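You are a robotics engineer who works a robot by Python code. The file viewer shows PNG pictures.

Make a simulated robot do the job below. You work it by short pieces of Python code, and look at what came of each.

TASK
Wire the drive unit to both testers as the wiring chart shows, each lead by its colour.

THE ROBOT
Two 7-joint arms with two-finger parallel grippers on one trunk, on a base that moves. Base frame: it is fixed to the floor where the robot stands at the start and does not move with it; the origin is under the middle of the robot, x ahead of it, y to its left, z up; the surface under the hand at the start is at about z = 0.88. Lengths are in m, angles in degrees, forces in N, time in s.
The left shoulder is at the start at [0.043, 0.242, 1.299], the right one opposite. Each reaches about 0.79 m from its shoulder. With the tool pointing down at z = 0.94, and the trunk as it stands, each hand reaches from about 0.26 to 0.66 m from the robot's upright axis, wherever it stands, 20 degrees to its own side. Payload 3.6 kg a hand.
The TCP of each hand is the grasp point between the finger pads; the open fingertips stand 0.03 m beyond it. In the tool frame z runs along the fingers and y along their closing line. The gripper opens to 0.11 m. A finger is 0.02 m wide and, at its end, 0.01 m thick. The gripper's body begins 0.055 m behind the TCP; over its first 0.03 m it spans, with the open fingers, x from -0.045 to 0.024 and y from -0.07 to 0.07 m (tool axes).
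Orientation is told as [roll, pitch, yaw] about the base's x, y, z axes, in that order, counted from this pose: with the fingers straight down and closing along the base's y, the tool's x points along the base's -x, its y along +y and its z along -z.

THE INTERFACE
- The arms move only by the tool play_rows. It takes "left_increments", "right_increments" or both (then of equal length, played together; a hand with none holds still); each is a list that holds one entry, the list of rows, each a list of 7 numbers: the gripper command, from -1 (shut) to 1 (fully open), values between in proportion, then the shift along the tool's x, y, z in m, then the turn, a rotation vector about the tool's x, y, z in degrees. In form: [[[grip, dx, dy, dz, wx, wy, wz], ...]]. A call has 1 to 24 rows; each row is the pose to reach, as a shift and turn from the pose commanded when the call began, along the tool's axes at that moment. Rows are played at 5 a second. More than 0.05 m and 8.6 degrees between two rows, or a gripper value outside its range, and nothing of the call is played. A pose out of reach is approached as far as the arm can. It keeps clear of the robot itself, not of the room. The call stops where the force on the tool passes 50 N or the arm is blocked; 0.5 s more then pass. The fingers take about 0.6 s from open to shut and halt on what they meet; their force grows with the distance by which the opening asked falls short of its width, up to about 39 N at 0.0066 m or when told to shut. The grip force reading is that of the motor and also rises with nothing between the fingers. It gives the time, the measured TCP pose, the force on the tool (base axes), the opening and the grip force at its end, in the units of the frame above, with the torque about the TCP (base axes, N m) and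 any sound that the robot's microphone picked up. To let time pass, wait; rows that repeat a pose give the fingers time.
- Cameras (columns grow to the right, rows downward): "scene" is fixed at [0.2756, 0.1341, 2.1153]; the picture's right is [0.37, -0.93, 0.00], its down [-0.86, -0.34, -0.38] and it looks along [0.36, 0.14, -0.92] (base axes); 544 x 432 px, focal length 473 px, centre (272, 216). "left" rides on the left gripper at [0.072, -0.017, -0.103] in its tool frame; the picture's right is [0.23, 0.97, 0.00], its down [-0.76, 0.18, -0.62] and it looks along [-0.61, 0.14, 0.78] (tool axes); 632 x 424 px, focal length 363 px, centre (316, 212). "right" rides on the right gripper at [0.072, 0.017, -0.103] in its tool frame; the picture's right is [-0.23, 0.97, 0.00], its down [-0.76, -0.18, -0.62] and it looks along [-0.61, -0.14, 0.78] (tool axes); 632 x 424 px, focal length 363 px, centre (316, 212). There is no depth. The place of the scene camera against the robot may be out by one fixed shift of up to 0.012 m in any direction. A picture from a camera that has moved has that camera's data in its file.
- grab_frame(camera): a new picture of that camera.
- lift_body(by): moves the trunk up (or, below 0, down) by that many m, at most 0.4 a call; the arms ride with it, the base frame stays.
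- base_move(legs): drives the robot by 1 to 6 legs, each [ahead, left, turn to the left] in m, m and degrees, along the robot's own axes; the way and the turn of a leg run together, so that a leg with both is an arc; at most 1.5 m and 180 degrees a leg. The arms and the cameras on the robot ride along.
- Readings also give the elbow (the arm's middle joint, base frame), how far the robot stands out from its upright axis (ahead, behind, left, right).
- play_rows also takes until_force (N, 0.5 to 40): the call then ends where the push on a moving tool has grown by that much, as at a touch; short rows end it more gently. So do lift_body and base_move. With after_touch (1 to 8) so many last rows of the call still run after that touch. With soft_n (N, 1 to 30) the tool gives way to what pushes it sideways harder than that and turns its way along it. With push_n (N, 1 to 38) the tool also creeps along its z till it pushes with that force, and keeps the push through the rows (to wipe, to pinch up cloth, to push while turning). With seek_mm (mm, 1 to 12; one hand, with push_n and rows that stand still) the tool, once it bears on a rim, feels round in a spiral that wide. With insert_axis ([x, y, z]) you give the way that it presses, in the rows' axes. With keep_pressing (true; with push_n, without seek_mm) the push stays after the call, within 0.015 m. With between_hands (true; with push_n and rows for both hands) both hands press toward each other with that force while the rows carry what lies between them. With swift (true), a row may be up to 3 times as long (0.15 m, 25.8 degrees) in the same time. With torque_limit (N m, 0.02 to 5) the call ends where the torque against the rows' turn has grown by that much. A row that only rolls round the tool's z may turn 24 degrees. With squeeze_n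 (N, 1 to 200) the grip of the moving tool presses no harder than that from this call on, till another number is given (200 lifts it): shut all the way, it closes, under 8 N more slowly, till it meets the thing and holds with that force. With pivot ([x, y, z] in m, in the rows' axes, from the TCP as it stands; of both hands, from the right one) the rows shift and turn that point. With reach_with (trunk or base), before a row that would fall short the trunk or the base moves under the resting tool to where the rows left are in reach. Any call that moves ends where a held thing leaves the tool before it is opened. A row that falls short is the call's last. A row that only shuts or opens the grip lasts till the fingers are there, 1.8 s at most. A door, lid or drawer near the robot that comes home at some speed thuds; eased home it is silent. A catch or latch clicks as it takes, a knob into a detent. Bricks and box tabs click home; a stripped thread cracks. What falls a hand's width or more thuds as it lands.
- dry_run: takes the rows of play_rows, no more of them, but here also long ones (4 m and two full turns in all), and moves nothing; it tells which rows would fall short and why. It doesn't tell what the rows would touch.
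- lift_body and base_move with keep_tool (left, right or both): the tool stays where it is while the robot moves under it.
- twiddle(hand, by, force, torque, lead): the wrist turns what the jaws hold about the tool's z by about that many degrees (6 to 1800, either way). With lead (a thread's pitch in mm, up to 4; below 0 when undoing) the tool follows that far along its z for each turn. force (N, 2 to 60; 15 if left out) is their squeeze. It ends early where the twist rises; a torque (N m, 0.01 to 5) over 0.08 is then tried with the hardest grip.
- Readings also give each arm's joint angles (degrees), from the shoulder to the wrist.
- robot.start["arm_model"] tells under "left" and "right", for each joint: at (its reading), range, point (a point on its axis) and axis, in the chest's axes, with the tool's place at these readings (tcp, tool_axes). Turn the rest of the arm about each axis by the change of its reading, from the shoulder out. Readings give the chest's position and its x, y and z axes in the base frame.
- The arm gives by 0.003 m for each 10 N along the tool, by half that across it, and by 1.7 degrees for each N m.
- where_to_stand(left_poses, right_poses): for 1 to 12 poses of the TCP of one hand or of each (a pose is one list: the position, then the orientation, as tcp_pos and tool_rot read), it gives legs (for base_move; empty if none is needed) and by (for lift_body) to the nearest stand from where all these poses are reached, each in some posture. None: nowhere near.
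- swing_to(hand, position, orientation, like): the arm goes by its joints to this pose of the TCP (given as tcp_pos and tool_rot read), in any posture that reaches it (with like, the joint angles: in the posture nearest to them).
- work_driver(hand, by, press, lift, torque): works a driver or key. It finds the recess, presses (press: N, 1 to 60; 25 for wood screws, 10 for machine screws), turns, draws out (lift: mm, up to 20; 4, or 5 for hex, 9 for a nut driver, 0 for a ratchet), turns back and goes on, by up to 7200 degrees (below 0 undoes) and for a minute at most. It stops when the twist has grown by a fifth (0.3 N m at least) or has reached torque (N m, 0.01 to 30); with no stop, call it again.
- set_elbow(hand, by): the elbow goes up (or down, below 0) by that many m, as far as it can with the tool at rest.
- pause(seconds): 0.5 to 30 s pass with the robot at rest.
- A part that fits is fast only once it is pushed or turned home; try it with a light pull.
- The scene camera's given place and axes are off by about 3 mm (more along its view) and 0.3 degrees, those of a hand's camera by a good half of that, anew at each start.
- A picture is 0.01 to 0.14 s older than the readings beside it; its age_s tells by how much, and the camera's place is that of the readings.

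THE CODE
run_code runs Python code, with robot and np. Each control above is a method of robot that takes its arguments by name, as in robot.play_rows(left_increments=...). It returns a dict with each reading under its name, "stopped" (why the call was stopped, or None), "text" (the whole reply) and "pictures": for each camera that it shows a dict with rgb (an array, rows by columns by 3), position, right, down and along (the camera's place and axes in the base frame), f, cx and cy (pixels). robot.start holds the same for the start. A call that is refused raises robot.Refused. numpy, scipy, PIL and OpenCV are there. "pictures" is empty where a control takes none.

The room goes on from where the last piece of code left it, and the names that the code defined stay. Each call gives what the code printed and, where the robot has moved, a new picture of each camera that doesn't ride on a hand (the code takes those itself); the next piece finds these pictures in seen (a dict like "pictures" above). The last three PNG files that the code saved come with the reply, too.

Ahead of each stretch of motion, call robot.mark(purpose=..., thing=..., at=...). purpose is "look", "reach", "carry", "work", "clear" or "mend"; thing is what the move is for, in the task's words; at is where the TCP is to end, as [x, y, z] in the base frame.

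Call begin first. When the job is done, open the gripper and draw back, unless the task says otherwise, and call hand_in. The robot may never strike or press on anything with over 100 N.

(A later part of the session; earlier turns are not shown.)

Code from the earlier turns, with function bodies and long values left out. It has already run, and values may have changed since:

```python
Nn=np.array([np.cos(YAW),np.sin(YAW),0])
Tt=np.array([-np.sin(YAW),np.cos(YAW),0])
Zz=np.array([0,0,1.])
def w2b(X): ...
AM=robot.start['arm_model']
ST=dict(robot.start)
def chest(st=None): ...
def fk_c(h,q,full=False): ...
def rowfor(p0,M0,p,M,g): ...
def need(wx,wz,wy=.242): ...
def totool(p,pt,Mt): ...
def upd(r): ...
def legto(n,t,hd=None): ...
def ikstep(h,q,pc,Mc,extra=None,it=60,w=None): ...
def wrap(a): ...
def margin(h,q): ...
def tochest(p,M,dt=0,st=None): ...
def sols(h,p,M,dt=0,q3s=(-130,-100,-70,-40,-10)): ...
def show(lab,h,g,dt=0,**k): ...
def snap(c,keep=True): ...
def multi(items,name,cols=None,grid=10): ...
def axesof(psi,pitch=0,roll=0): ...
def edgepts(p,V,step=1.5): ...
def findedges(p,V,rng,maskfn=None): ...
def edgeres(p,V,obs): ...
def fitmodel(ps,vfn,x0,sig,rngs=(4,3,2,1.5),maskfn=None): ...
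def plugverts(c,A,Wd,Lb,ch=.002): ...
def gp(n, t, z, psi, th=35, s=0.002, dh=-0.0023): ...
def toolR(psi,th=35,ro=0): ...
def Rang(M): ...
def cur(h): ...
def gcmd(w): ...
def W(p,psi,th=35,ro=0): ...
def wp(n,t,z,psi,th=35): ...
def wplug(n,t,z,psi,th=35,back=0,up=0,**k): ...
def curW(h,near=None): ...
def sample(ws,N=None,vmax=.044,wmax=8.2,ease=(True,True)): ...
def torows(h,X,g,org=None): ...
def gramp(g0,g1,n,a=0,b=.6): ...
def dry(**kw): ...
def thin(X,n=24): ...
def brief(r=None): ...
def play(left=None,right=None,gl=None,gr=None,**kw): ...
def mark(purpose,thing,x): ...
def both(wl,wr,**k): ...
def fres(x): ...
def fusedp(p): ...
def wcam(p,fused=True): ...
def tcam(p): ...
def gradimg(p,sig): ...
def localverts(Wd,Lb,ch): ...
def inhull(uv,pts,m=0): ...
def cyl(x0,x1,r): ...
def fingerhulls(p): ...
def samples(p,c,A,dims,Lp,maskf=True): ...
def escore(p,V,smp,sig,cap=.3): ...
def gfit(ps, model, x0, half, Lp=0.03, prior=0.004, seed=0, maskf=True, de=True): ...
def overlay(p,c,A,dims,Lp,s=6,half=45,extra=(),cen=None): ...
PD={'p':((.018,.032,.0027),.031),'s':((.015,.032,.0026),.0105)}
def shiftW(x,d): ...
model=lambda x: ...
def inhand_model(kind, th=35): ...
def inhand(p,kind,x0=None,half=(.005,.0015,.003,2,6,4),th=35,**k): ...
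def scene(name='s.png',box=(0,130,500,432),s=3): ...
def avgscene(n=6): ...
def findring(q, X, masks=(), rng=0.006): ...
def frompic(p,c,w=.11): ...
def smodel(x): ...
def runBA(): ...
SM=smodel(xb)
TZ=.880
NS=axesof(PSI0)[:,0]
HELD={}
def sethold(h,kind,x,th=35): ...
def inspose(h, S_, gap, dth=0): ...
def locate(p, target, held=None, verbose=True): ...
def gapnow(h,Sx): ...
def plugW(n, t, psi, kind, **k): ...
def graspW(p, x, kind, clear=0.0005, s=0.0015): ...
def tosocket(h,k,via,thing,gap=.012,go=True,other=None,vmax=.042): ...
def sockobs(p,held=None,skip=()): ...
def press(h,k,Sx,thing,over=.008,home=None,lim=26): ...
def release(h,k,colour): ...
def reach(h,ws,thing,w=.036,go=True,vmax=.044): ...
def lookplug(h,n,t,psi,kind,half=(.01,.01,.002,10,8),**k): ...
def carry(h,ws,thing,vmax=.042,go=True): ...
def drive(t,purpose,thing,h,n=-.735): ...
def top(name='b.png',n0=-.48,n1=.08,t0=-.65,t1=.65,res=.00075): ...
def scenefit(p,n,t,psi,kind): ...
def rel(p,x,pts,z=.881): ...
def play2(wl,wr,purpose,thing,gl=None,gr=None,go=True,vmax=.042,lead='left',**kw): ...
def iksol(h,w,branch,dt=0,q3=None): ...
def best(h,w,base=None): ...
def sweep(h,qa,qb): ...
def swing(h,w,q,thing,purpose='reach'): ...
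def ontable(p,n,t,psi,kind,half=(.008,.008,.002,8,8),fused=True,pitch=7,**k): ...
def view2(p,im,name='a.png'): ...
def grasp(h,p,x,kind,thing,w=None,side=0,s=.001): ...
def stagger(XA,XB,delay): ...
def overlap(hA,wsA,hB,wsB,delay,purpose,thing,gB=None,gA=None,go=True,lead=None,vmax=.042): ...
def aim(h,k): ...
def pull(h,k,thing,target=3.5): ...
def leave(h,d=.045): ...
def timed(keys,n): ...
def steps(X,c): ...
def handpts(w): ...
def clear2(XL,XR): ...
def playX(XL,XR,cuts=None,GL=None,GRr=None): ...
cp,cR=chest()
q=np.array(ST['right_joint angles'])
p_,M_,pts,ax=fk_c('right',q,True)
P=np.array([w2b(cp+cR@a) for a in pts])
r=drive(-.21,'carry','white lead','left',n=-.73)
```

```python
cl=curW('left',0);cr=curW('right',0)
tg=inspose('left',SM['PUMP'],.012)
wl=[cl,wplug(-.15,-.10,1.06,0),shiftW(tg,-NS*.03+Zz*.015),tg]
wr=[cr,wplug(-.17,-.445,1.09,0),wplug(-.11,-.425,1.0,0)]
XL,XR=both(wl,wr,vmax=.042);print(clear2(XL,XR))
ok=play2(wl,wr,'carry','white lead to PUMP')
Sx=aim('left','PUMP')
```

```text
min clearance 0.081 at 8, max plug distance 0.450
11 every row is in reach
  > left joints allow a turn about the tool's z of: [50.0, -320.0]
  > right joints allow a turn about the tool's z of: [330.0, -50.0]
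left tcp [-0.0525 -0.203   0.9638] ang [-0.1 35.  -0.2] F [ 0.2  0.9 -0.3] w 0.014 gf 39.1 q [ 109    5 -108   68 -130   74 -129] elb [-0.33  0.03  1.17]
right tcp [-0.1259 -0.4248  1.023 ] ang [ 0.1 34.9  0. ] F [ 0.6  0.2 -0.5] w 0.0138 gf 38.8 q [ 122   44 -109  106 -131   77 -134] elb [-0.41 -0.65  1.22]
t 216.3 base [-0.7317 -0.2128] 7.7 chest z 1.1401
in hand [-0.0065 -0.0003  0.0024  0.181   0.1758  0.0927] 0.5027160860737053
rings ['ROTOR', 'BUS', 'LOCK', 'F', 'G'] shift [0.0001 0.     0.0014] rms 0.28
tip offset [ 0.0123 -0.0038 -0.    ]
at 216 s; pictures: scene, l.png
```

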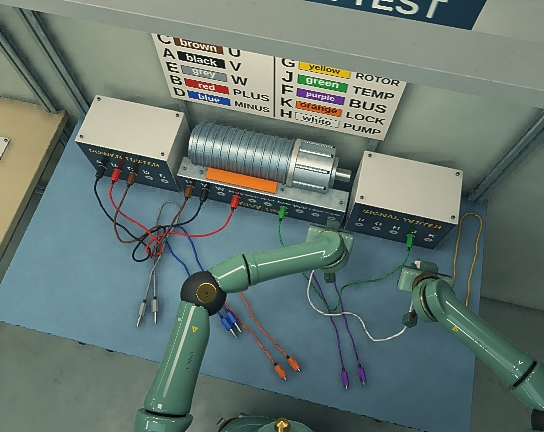

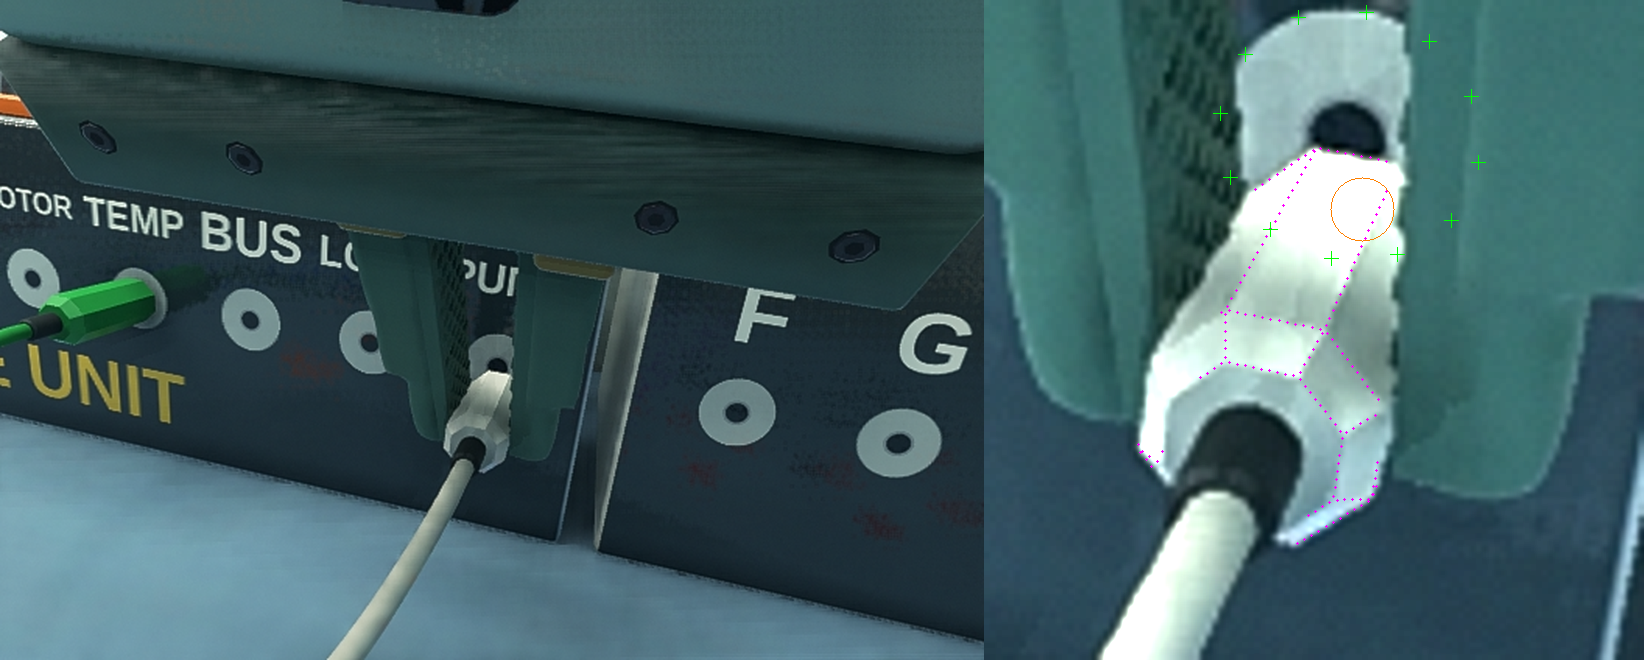

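```python
r,F,d=press('left','PUMP',Sx,'white lead',over=.007)
if d<-.006: print(pull('left','PUMP','white lead'))
ps_=top()
xp1=scenefit(ps_,-.39,-.314,198,'s');xp2=scenefit(ps_,-.374,-.354,202,'s')
```

```text
press: None ['heard: snap'] F [-18.8   1.5   0.4] T [-0.04, 0.32, 0.02] tip [-0.008   0.0014  0.0015]
pull: F [ 2.  -1.8  2. ] [] tip [-0.0083 -0.0003  0.0009] ['BUS', 'LOCK', 'F', 'G']
(np.float64(1.9794718570444603), np.float64(-0.008258079865121174))
scene fit [ -0.3898  -0.3136   0.8865 202.968    0.126    0.0003] 0.6192359404436908
scene fit [ -0.3715  -0.3527   0.8865 206.3101   0.1457   0.004 ] 0.6237146757630373
at 220 s; pictures: scene, a.png, b.png
```

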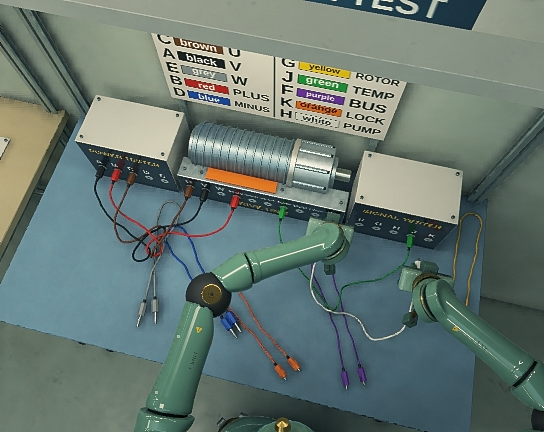

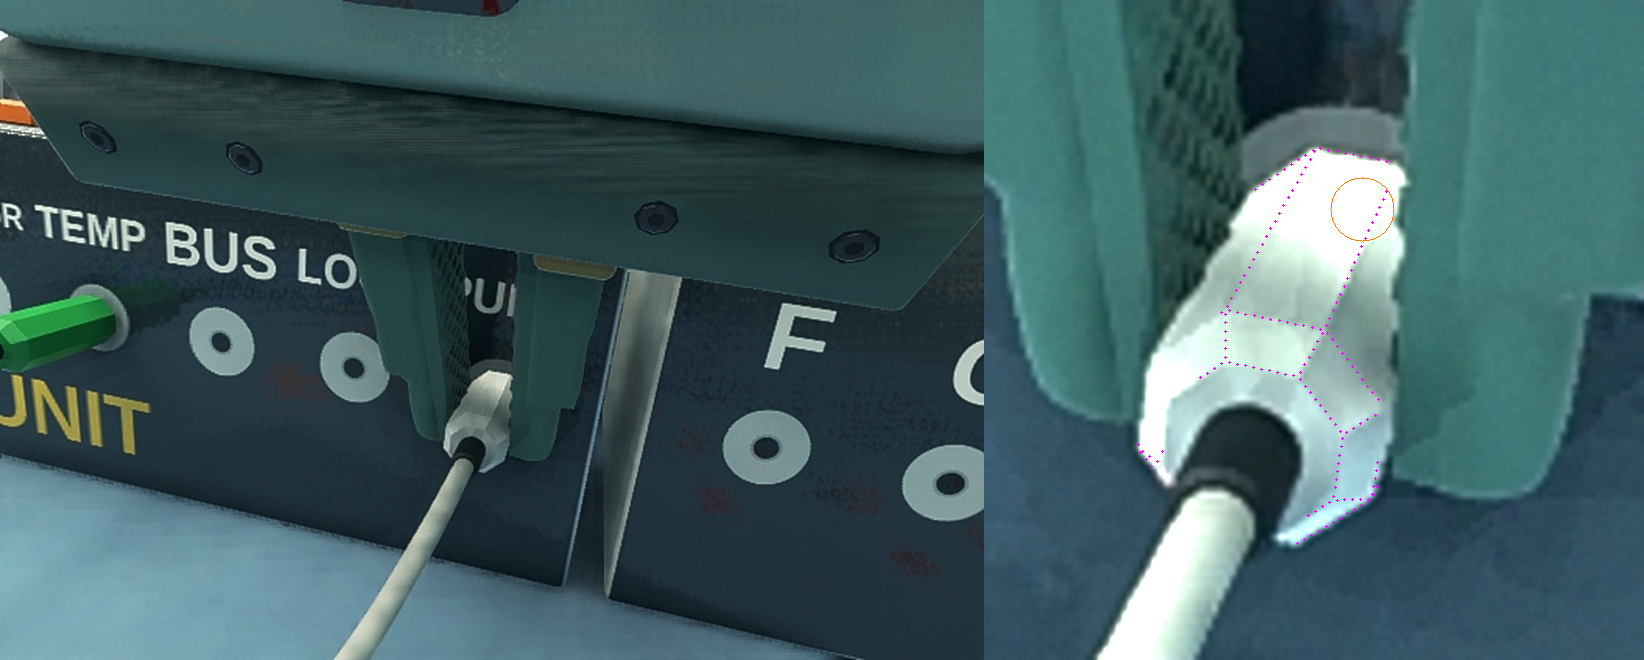

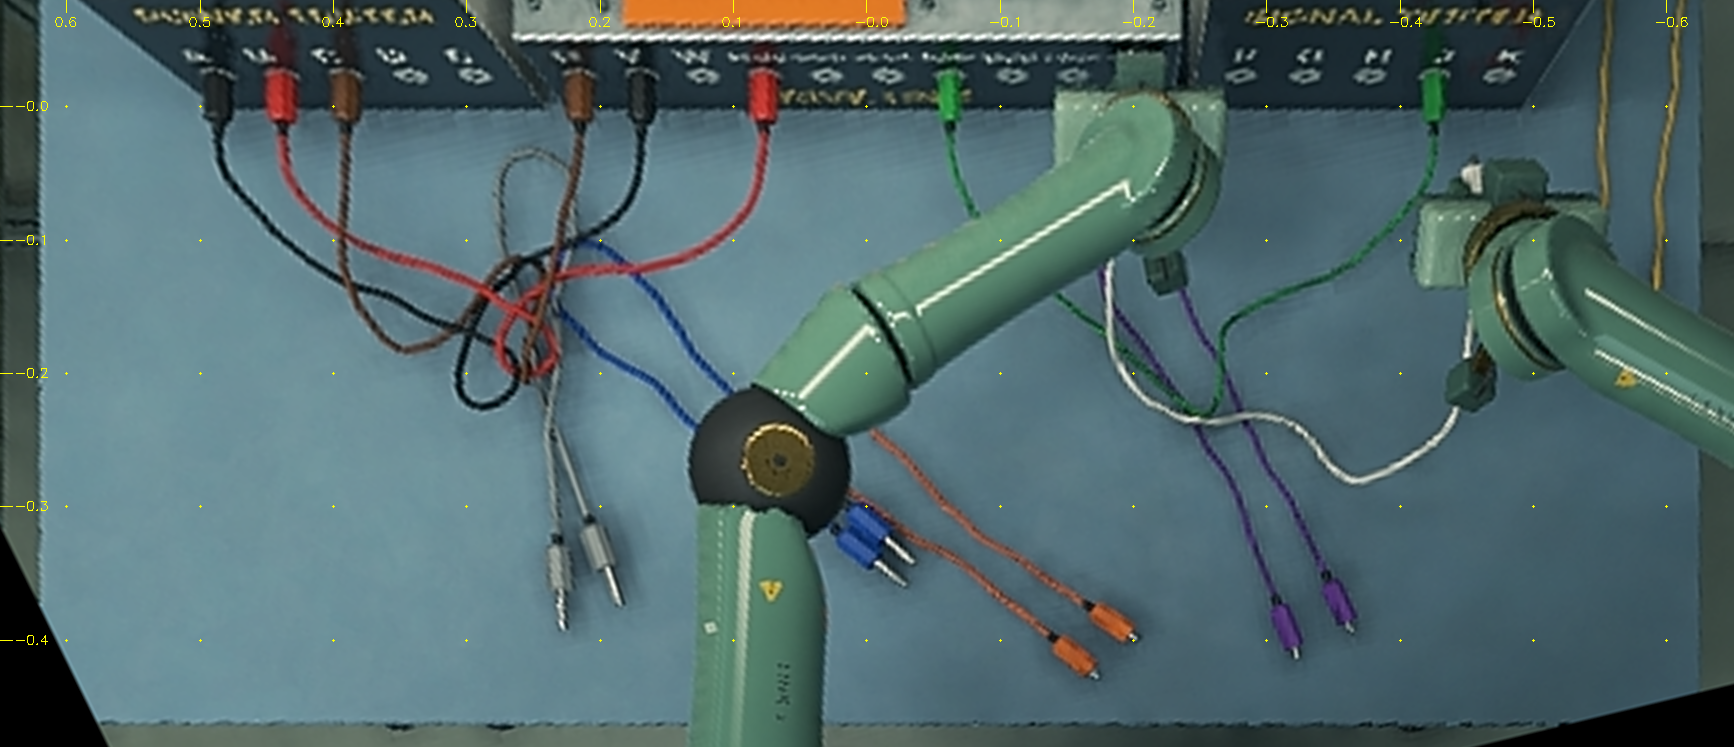

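```python
ws=release('left','PUMP','white')
cr=curW('right',0);tg=inspose('right',SM['H'],.012)
wl=ws+[wp(-.17,-.13,1.05,40),wp(-.27,-.10,1.07,110),wp(-.35,-.18,1.04,185)]
wr=[cr,shiftW(tg,-NS*.035+Zz*.018-Tt*.008),tg]
XL=sample(wl,vmax=.042);XR_=sample(wr,vmax=.03);dl=4
XR=np.vstack([cr]*dl+[XR_]+[XR_[-1]]*(len(XL)-dl-len(XR_)))
print(len(XL),clear2(XL,XR));t=dry(left=thin(XL),right=thin(XR));print(t)
if 'every' in t:
    mark('carry','white lead to H',tg);playX(XL,XR);Sx=aim('right','H')
```

```text
26 min clearance 0.047 at 12, max plug distance 0.397
left hand would fall short: row 23, 24 (row 23: joint 7 at its end (1 is at the shoulder); short by 0.004 m and 104.0 degrees; another posture of the arm reaches the last pose; with reach_with the robot looks for a place from which the rows are in reach)
at 221 s; pictures: scene
```

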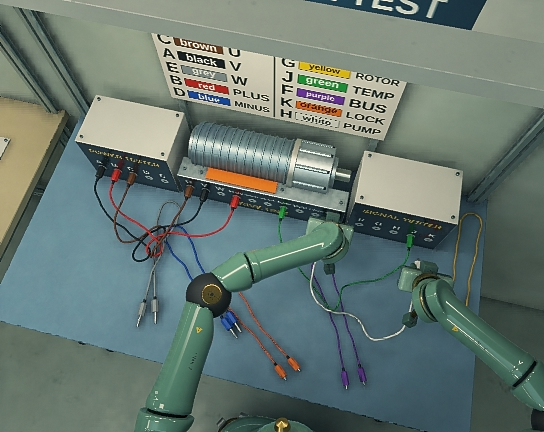

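```python
_torows=torows
def torows(h,X,g):
    R=np.array(_torows(h,X,g),float)
    for i in range(1,len(R)):
        v=R[i,4:];a=np.linalg.norm(v)
        if a>90:
            v2=v*(a-360)/a
            if np.linalg.norm(v2-R[i-1,4:])<np.linalg.norm(v-R[i-1,4:]): R[i,4:]=v2
    return R.tolist()
t=dry(left=thin(XL),right=thin(XR));print(t)
```

```text
every row is in reach
at 221 s; pictures: scene
```

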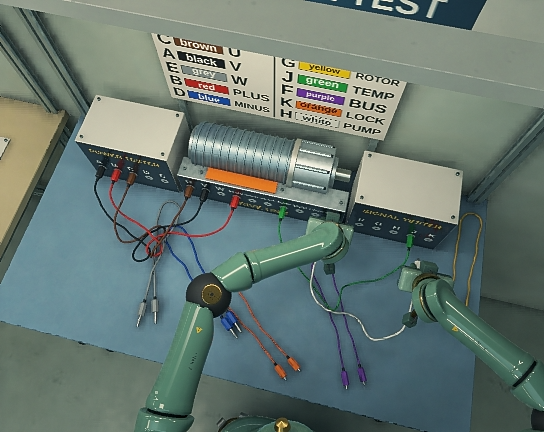

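```python
wl=ws+[wp(-.17,-.10,1.05,35),wp(-.27,-.07,1.07,100),wp(-.35,-.15,1.05,165)]
XL=sample(wl,vmax=.042);XR=np.vstack([cr]*dl+[XR_]+[XR_[-1]]*(len(XL)-dl-len(XR_)))
print(len(XL),clear2(XL,XR));t=dry(left=thin(XL),right=thin(XR));print(t)
if 'every' in t:
    mark('carry','white lead to H',tg);playX(XL,XR);Sx=aim('right','H')
```

```text
24 min clearance 0.072 at 1, max plug distance 0.417
every row is in reach
  > left joints allow a turn about the tool's z of: [190.0, -170.0]
  > right joints allow a turn about the tool's z of: [330.0, -50.0]
left tcp [-0.3513 -0.1513  1.0496] ang [164.8  34.8  -0.3] F [-0.6 -0.2  0.7] w 0.0308 gf 0.1 q [ 110   17  -88   95 -103  139   16] elb [-0.34  0.1   1.18]
right tcp [-0.0591 -0.3669  0.9623] ang [-0.4 35.1  0. ] F [ 0.6  0.3 -0.2] w 0.0138 gf 38.6 q [ 111   28 -109   86 -132   70 -132] elb [-0.36 -0.58  1.17]
t 226.2 base [-0.7317 -0.2128] 7.7 chest z 1.1399
in hand [-0.0021  0.0003  0.0021  0.3889  0.1725 -0.5616] 0.4531878273036584
rings ['F', 'G', 'K'] shift [0.0003 0.0011 0.0007] rms 0.26
tip offset [ 0.0144 -0.0008 -0.0008]
at 226 s; pictures: scene, r.png
```

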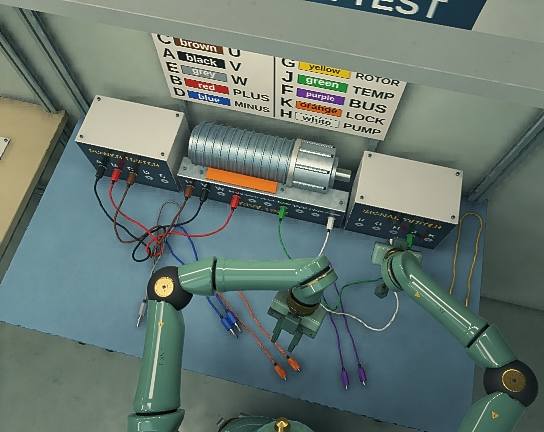

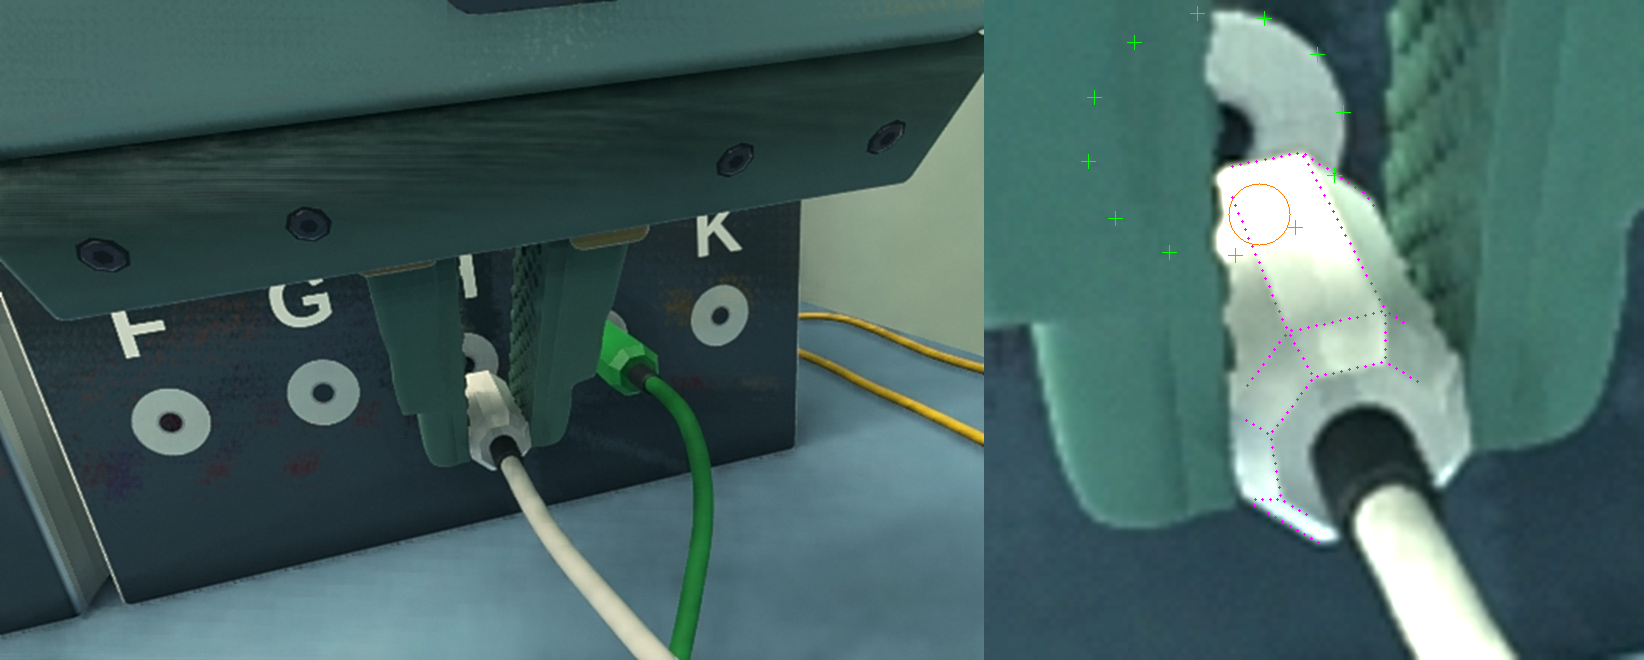

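```python
r,F,d=press('right','H',Sx,'white lead',over=.007)
if d<-.006: print(pull('right','H','white lead',target=4))
ps_=top()
xp1=scenefit(ps_,-.39,-.314,200,'s');xp2=scenefit(ps_,-.372,-.353,204,'s')
```

```text
press: None ['heard: snap'] F [-24.8  -1.7   3.5] T [-0.11, 0.36, -0.08] tip [-0.0065  0.0014  0.0007]
pull: F [0.  0.3 4.2] [] tip [-0.0069  0.0004  0.0009] ['F', 'G', 'K']
(np.float64(0.04014776673725493), np.float64(-0.006949588331196531))
scene fit [ -0.3897  -0.3137   0.8865 201.5381   0.1154   0.0015] 0.6139065174989383
scene fit [ -0.3714  -0.3528   0.8865 205.6318   0.0715   0.0017] 0.5994979757715925
at 230 s; pictures: scene, a.png, b.png
```

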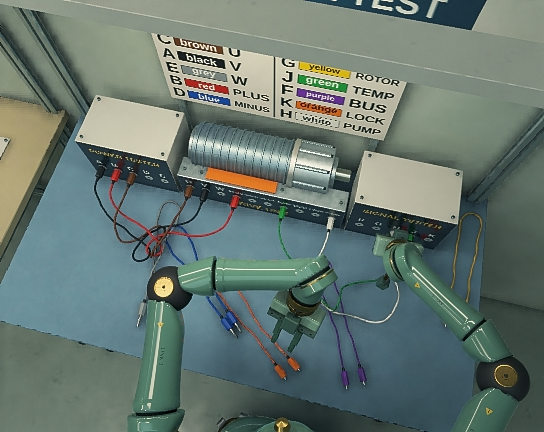

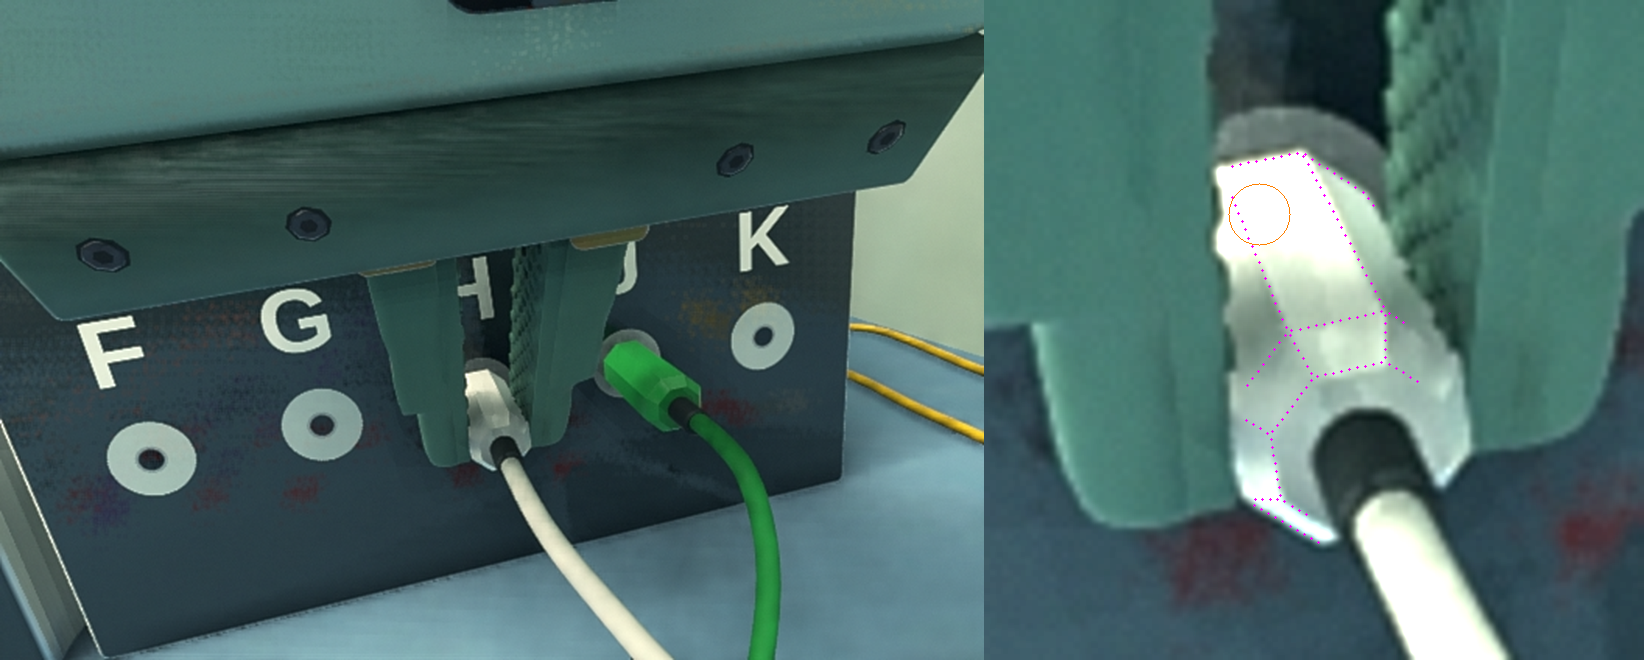

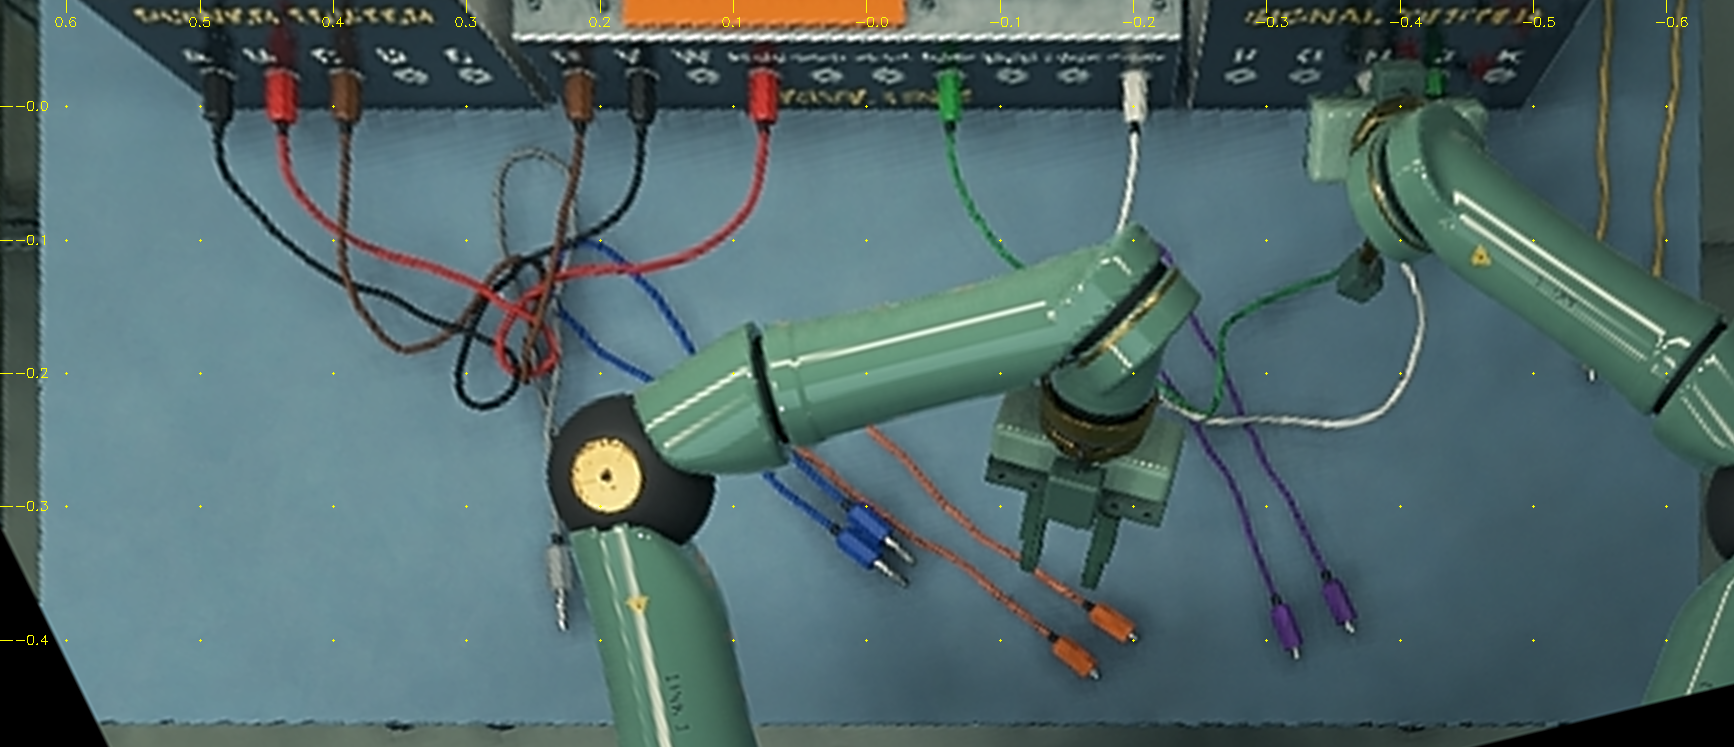

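```python
c0=curW('right');mark('work','white lead in H, light pull',shiftW(c0,-NS*.001))
r=play(right=[shiftW(c0,-NS*.0013)]*3);F=np.array(ST['right_ft_force']);print(F@NS,F@Tt,F[2],[l for l in r['text'].split('\n') if 'heard' in l])
p=snap('right');Sa,ob=locate(p,'H',HELD['right']['m'],False);print(gapnow('right',Sa))
xx,e,im=inhand(p,'s',x0=HELD['right']['x'],half=(.003,.001,.002,2,3,3));print(xx,HELD['right']['x'])
view2(p,im)
```

```text
4.290623935145662 1.121979711903632 2.0 []
[-0.0069  0.0004  0.0009]
[-0.0023  0.0002  0.0022  0.332   0.8121 -1.0265] [-0.002   0.0002  0.0021  0.      0.1235 -0.4575]
at 231 s; pictures: scene, a.png
```

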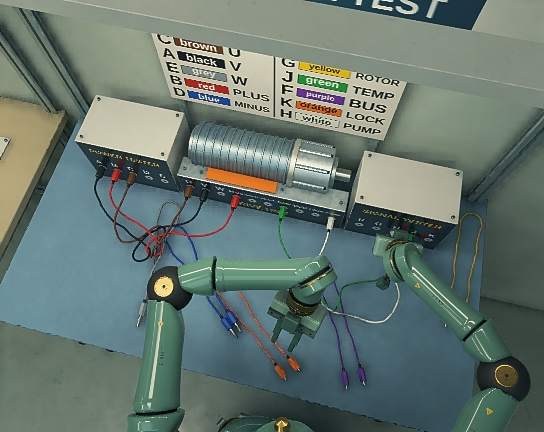

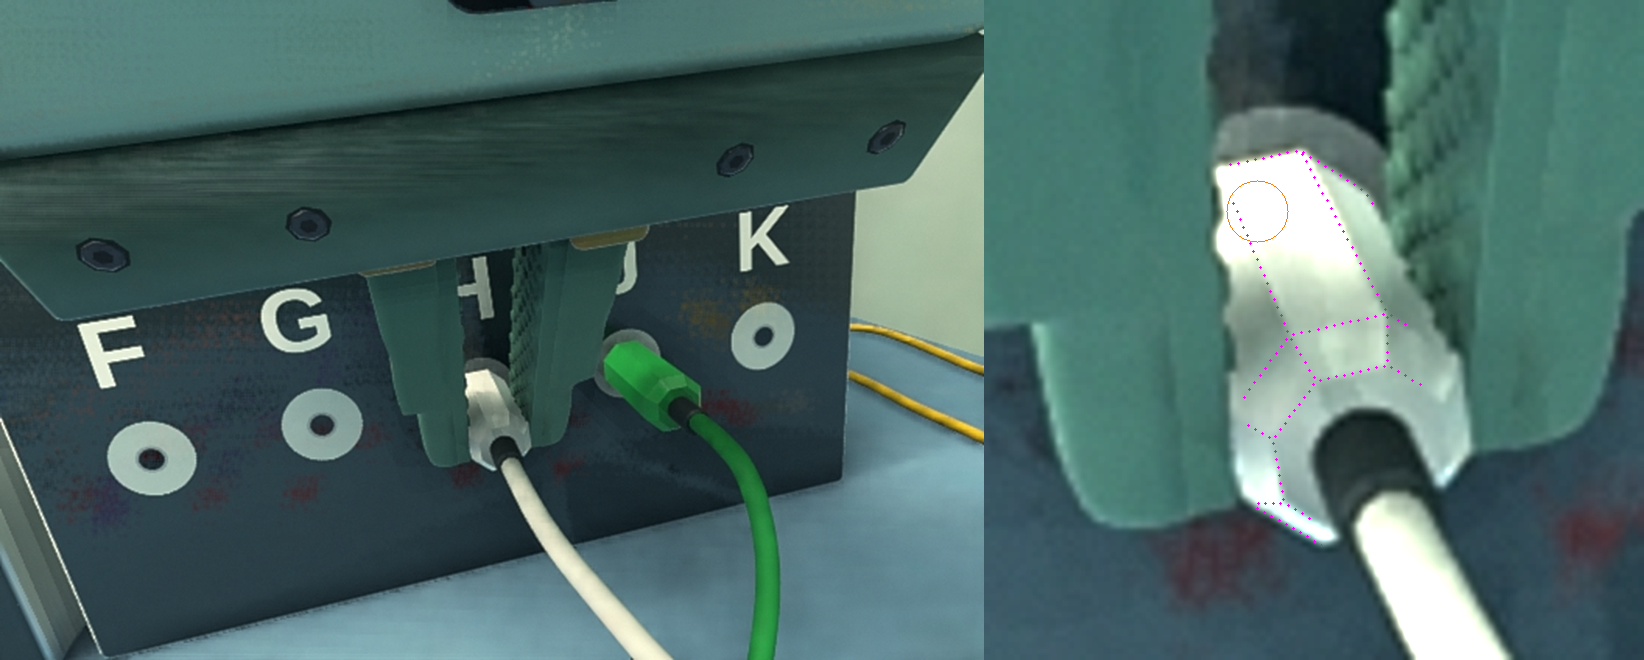

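```python
def pull(h,k,thing,target=3.5):
    F=np.array(ST[h+'_ft_force'])@NS;c0=curW(h);d=(target-F)*.000375+.0015
    n=max(int(np.ceil(d/.0035)),1)
    mark('work',thing+' in '+k+', light pull',shiftW(c0,-NS*.001))
    r=play(**{h:[shiftW(c0,-NS*d*(i+1)/n) for i in range(n)]+[shiftW(c0,-NS*d)]*2})
    F=np.array(ST[h+'_ft_force']);p=snap(h)
    try: Sa,ob=locate(p,k,HELD[h]['m'],False);tip=gapnow(h,Sa)
    except Exception as ex: tip=gapnow(h,Sx);ob={}
    print('pull: F',np.round([F@NS,F@Tt,F[2]],1),[l for l in r['text'].split('\n') if 'heard' in l],'tip',tip,list(ob))
    view2(p,overlay(tcam(p),*HELD[h]['m'],PD[HELD[h]['kind']][1],6,55))
    return F@NS,tip[0]
def pad(XA,XB,dB):
    # B starts dB rows later (dB<0: A starts later); XA, XB begin with their start pose
    a0,b0,XA,XB=XA[0],XB[0],list(XA[1:]),list(XB[1:])
    if dB>0: XB=[b0]*dB+XB
    else: XA=[a0]*(-dB)+XA
    n=max(len(XA),len(XB));return np.array(XA+[XA[-1]]*(n-len(XA))),np.array(XB+[XB[-1]]*(n-len(XB)))
def path(ws,**k): return np.vstack([ws[0],sample(ws,**k)])
ws=release('right','H','white')
wr=ws+[wp(-.17,-.46,1.05,-35),wp(-.27,-.55,1.06,-95),wp(-.35,-.53,1.03,-148)]
cl=curW('left',165);pre=plugW(-.3897,-.3137,201.5,'s',back=.025,up=.012)
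wl=[cl,shiftW(plugW(-.3897,-.29,196,'s',back=.04),Zz*.04),pre]
XR,XL=pad(path(wr,vmax=.042),path(wl,vmax=.03),10)
print(len(XL),clear2(XL,XR));t=dry(left=thin(XL),right=thin(XR));print(t)
if 'every' in t:
    mark('reach','purple lead',pre);playX(XL,XR);p,x,e=lookplug('left',-.3897,-.3137,201.5,'s')
```

```text
22 min clearance 0.057 at 2, max plug distance 0.413
every row is in reach
  > left joints allow a turn about the tool's z of: [240.0, -130.0]
  > right joints allow a turn about the tool's z of: [220.0, -140.0]
left tcp [-0.3601 -0.304   0.9438] ang [-158.3   35.4   -0.2] F [ 0.4  0.  -0.3] w 0.0308 gf 0.1 q [  84    2  -76   85 -112  114   68] elb [-0.34  0.01  1.05]
right tcp [-0.3502 -0.5287  1.0301] ang [-148.2   35.4    0. ] F [ 0.  -0.6 -0.5] w 0.0308 gf 0.0 q [ 131   52 -118  111 -122  148  -37] elb [-0.45 -0.68  1.23]
t 236.6 base [-0.7317 -0.2128] 7.7 chest z 1.1401
plug [ -0.3936  -0.314    0.8862 201.4653   0.9745  -0.2805] 0.5706499298682746
at 237 s; pictures: scene, a.png
```

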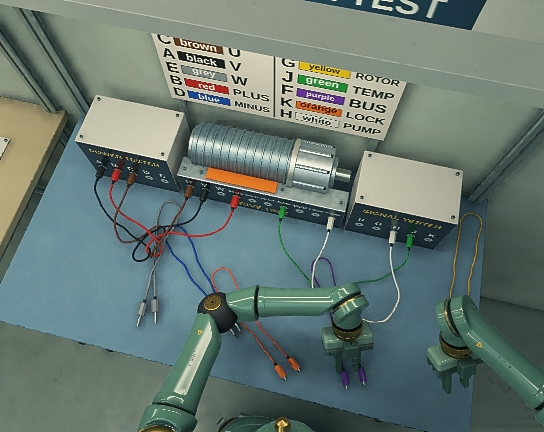

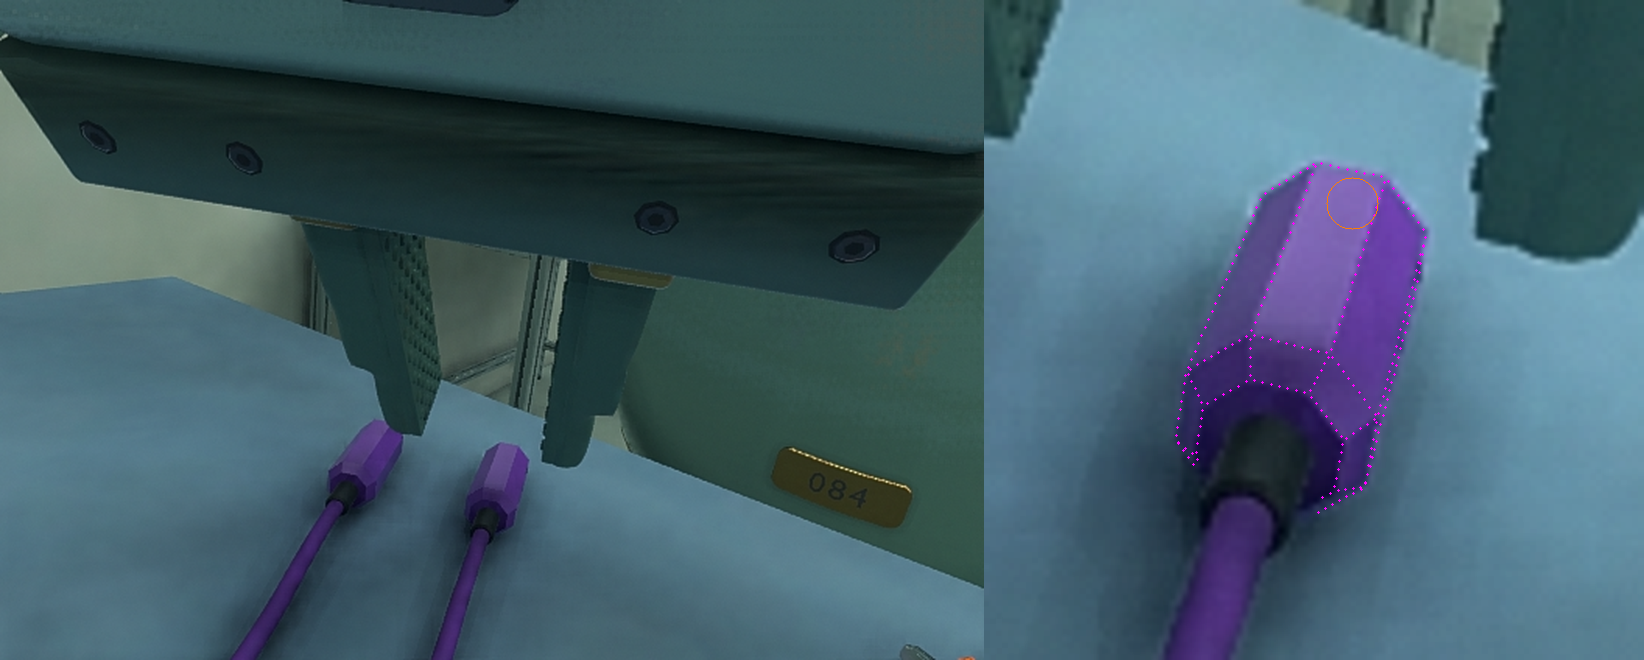

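```python
ok=grasp('left',p,x,'s','purple lead');print(ok)
if ok:
    cl=curW('left',200);cr=curW('right',-148)
    wl=[cl,shiftW(cl,Zz*.03+Tt*.004),wplug(-.40,-.21,.965,190),wplug(-.39,-.11,.985,178)]
    pre=plugW(-.375,-.353,-154.5,'s',back=.025,up=.012)
    wr=[cr,shiftW(plugW(-.375,-.39,-153,'s',back=.04),Zz*.04),pre]
    XL,XR=pad(path(wl,vmax=.04),path(wr,vmax=.035),3)
    print(len(XL),clear2(XL,XR));t=dry(left=thin(XL),right=thin(XR));print(t)
    if 'every' in t:
        mark('reach','purple lead',pre);playX(XL,XR);p,x,e=lookplug('right',-.375,-.353,-154.5,'s');ps_=top()
```

```text
down: F [1.1 0.9 2. ] z 0.9097 above aim -0.0010 stopped in row 9 (le
  > left joints allow a turn about the tool's z of: [240.0, -120.0]
left tcp [-0.3788 -0.3085  0.91  ] ang [-158.2   34.7   -0.1] F [-0.3  0.   0.3] w 0.0139 gf 39.2 q [  80    2  -78   88 -114  110   71] elb [-0.34  0.01  1.03]
right tcp [-0.3514 -0.529   1.0299] ang [-148.2   35.3    0. ] F [-0.1 -0.6  0.7] w 0.0308 gf 0.0 q [ 131   52 -118  112 -122  148  -37] elb [-0.45 -0.68  1.23]
t 240.0 base [-0.7317 -0.2128] 7.7 chest z 1.1401
in hand [-0.0025 -0.0001  0.0014  0.8373 -0.8572 -0.1167] 0.5103222304595216
True
11 min clearance 0.050 at 10, max plug distance 0.311
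every row is in reach
  > left joints allow a turn about the tool's z of: [200.0, -150.0]
  > right joints allow a turn about the tool's z of: [180.0, -180.0]
left tcp [-0.3739 -0.1103  1.0074] ang [-182.2   35.     0.2] F [-0.5 -0.3  0.4] w 0.0139 gf 38.3 q [  98   30  -81  108 -103  132   35] elb [-0.36  0.16  1.12]
right tcp [-0.3466 -0.3395  0.9442] ang [-154.5   35.     0.2] F [0.1 0.6 0.2] w 0.0308 gf 0.0 q [ 103   25  -99  102 -111  132    4] elb [-0.35 -0.56  1.14]
t 242.7 base [-0.7317 -0.2128] 7.7 chest z 1.1397
plug [  -0.3754   -0.3522    0.8857 -155.1494   -0.7188   -0.1073] 0.5243713384569861
at 243 s; pictures: scene, a.png, b.png
```

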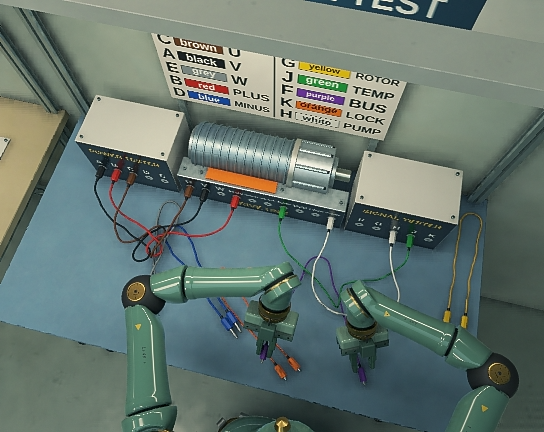

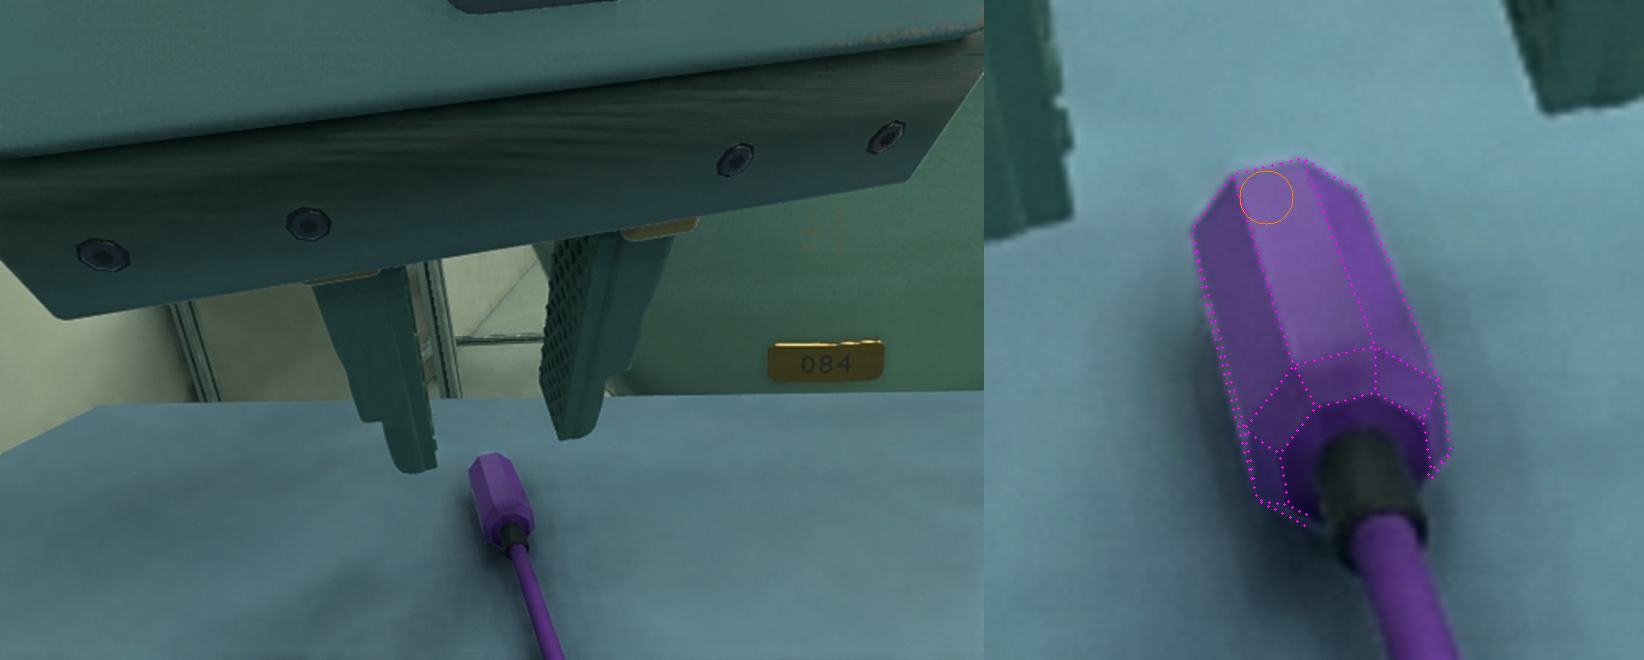

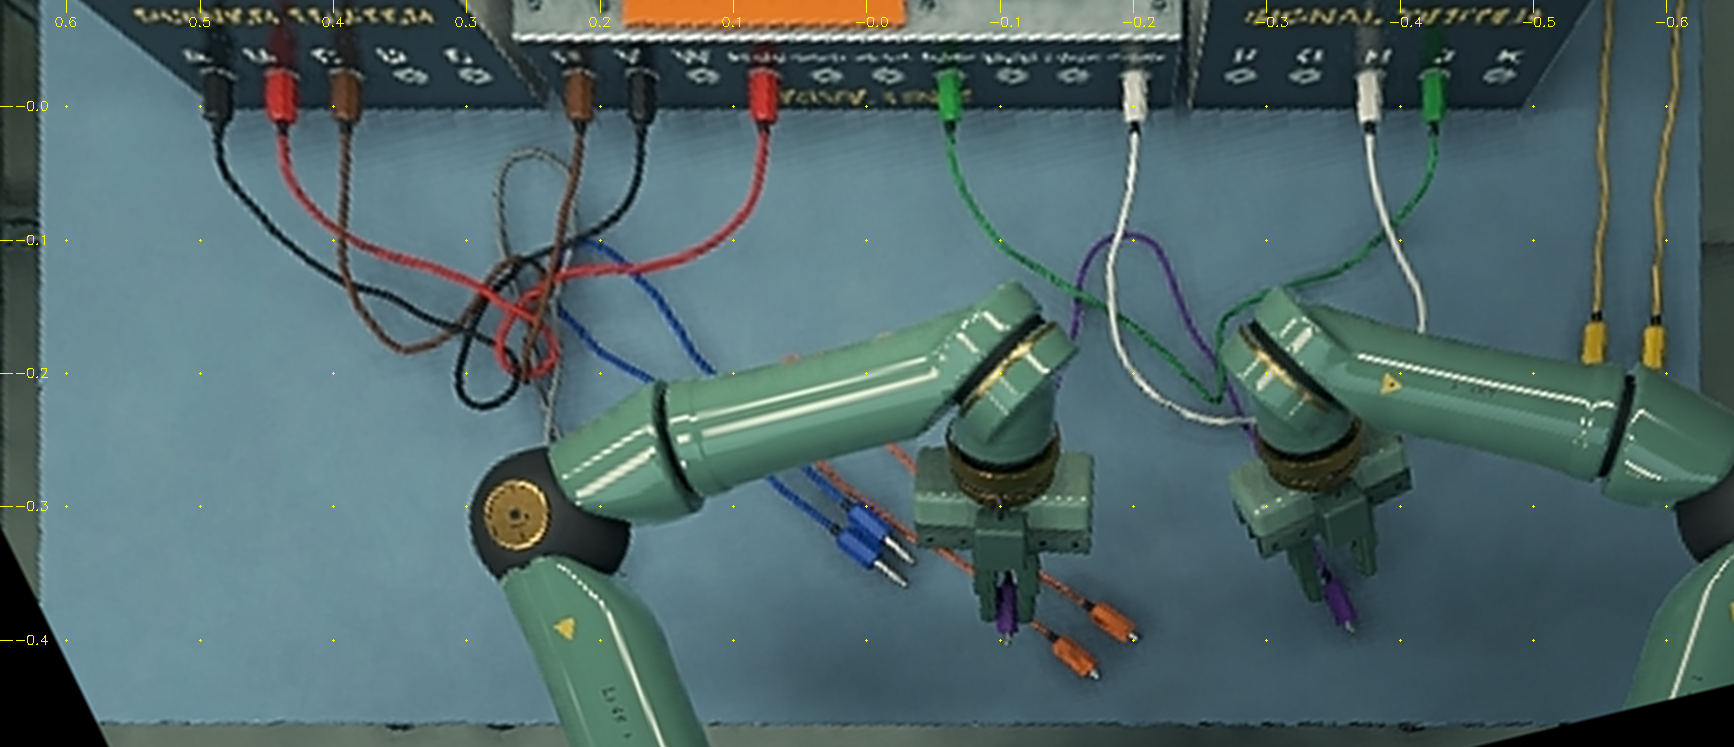

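```python
ok=grasp('right',p,x,'s','purple lead');print(ok)
cl=curW('left',178);cr=curW('right',-155)
n=29
XL=timed([(0,cl),(7,wplug(-.465,-.03,1.0,150)),(14,wplug(-.42,.02,1.08,97)),(21,wplug(-.29,-.01,1.11,42)),(n,wplug(-.15,-.07,1.05,0))],n)
XR=timed([(0,cr),(2,shiftW(cr,Zz*.022-Nn*.008-Tt*.006)),(7,wplug(-.465,-.47,.97,-140)),(14,wplug(-.43,-.49,1.07,-92)),(21,wplug(-.31,-.46,1.11,-41)),(n,wplug(-.19,-.41,1.09,0))],n)
print(steps(XL,cl),steps(XR,cr),clear2(XL,XR));t=dry(left=thin(XL),right=thin(XR));print(t)
if ok and 'every' in t:
    mark('carry','purple lead',XL[-1]);playX(XL[:14],XR[:14]);ps_=top()
```

```text
down: F [0.9 0.3 1.9] z 0.9106 above aim 0.0011 stopped in row 8 (ri
  > right joints allow a turn about the tool's z of: [180.0, -180.0]
left tcp [-0.374  -0.1102  1.0073] ang [-182.2   35.     0.2] F [ 0.3 -0.2 -0.3] w 0.0139 gf 39.1 q [  98   30  -81  108 -103  132   35] elb [-0.36  0.16  1.12]
right tcp [-0.3607 -0.3447  0.911 ] ang [-154.9   34.8   -0.3] F [-0.4  0.3  0.6] w 0.014 gf 38.8 q [  98   27  -99  105 -113  128    8] elb [-0.35 -0.57  1.12]
t 245.9 base [-0.7317 -0.2128] 7.7 chest z 1.1397
in hand [-0.0023  0.      0.0014  0.072  -0.111   0.0913] 0.46167240854206
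True
(np.float64(0.0261), np.float64(8.36)) (np.float64(0.0403), np.float64(7.76)) min clearance 0.064 at 0, max plug distance 0.514
every row is in reach
  > left joints allow a turn about the tool's z of: [120.0, -230.0]
  > right joints allow a turn about the tool's z of: [240.0, -120.0]
left tcp [-0.4195  0.0057  1.1021] ang [96.8 34.8 -0.2] F [-1.4  0.1 -0.3] w 0.0139 gf 38.5 q [ 144   34 -104  133 -109  143  -49] elb [-0.43  0.18  1.31]
right tcp [-0.431  -0.472   1.0925] ang [-92.1  35.4   0.2] F [ 0.6  0.1 -0.4] w 0.0139 gf 38.9 q [ 148   43 -108  141 -114  144  -57] elb [-0.46 -0.64  1.31]
t 249.2 base [-0.7317 -0.2128] 7.7 chest z 1.1373
at 249 s; pictures: scene, a.png, b.png
```

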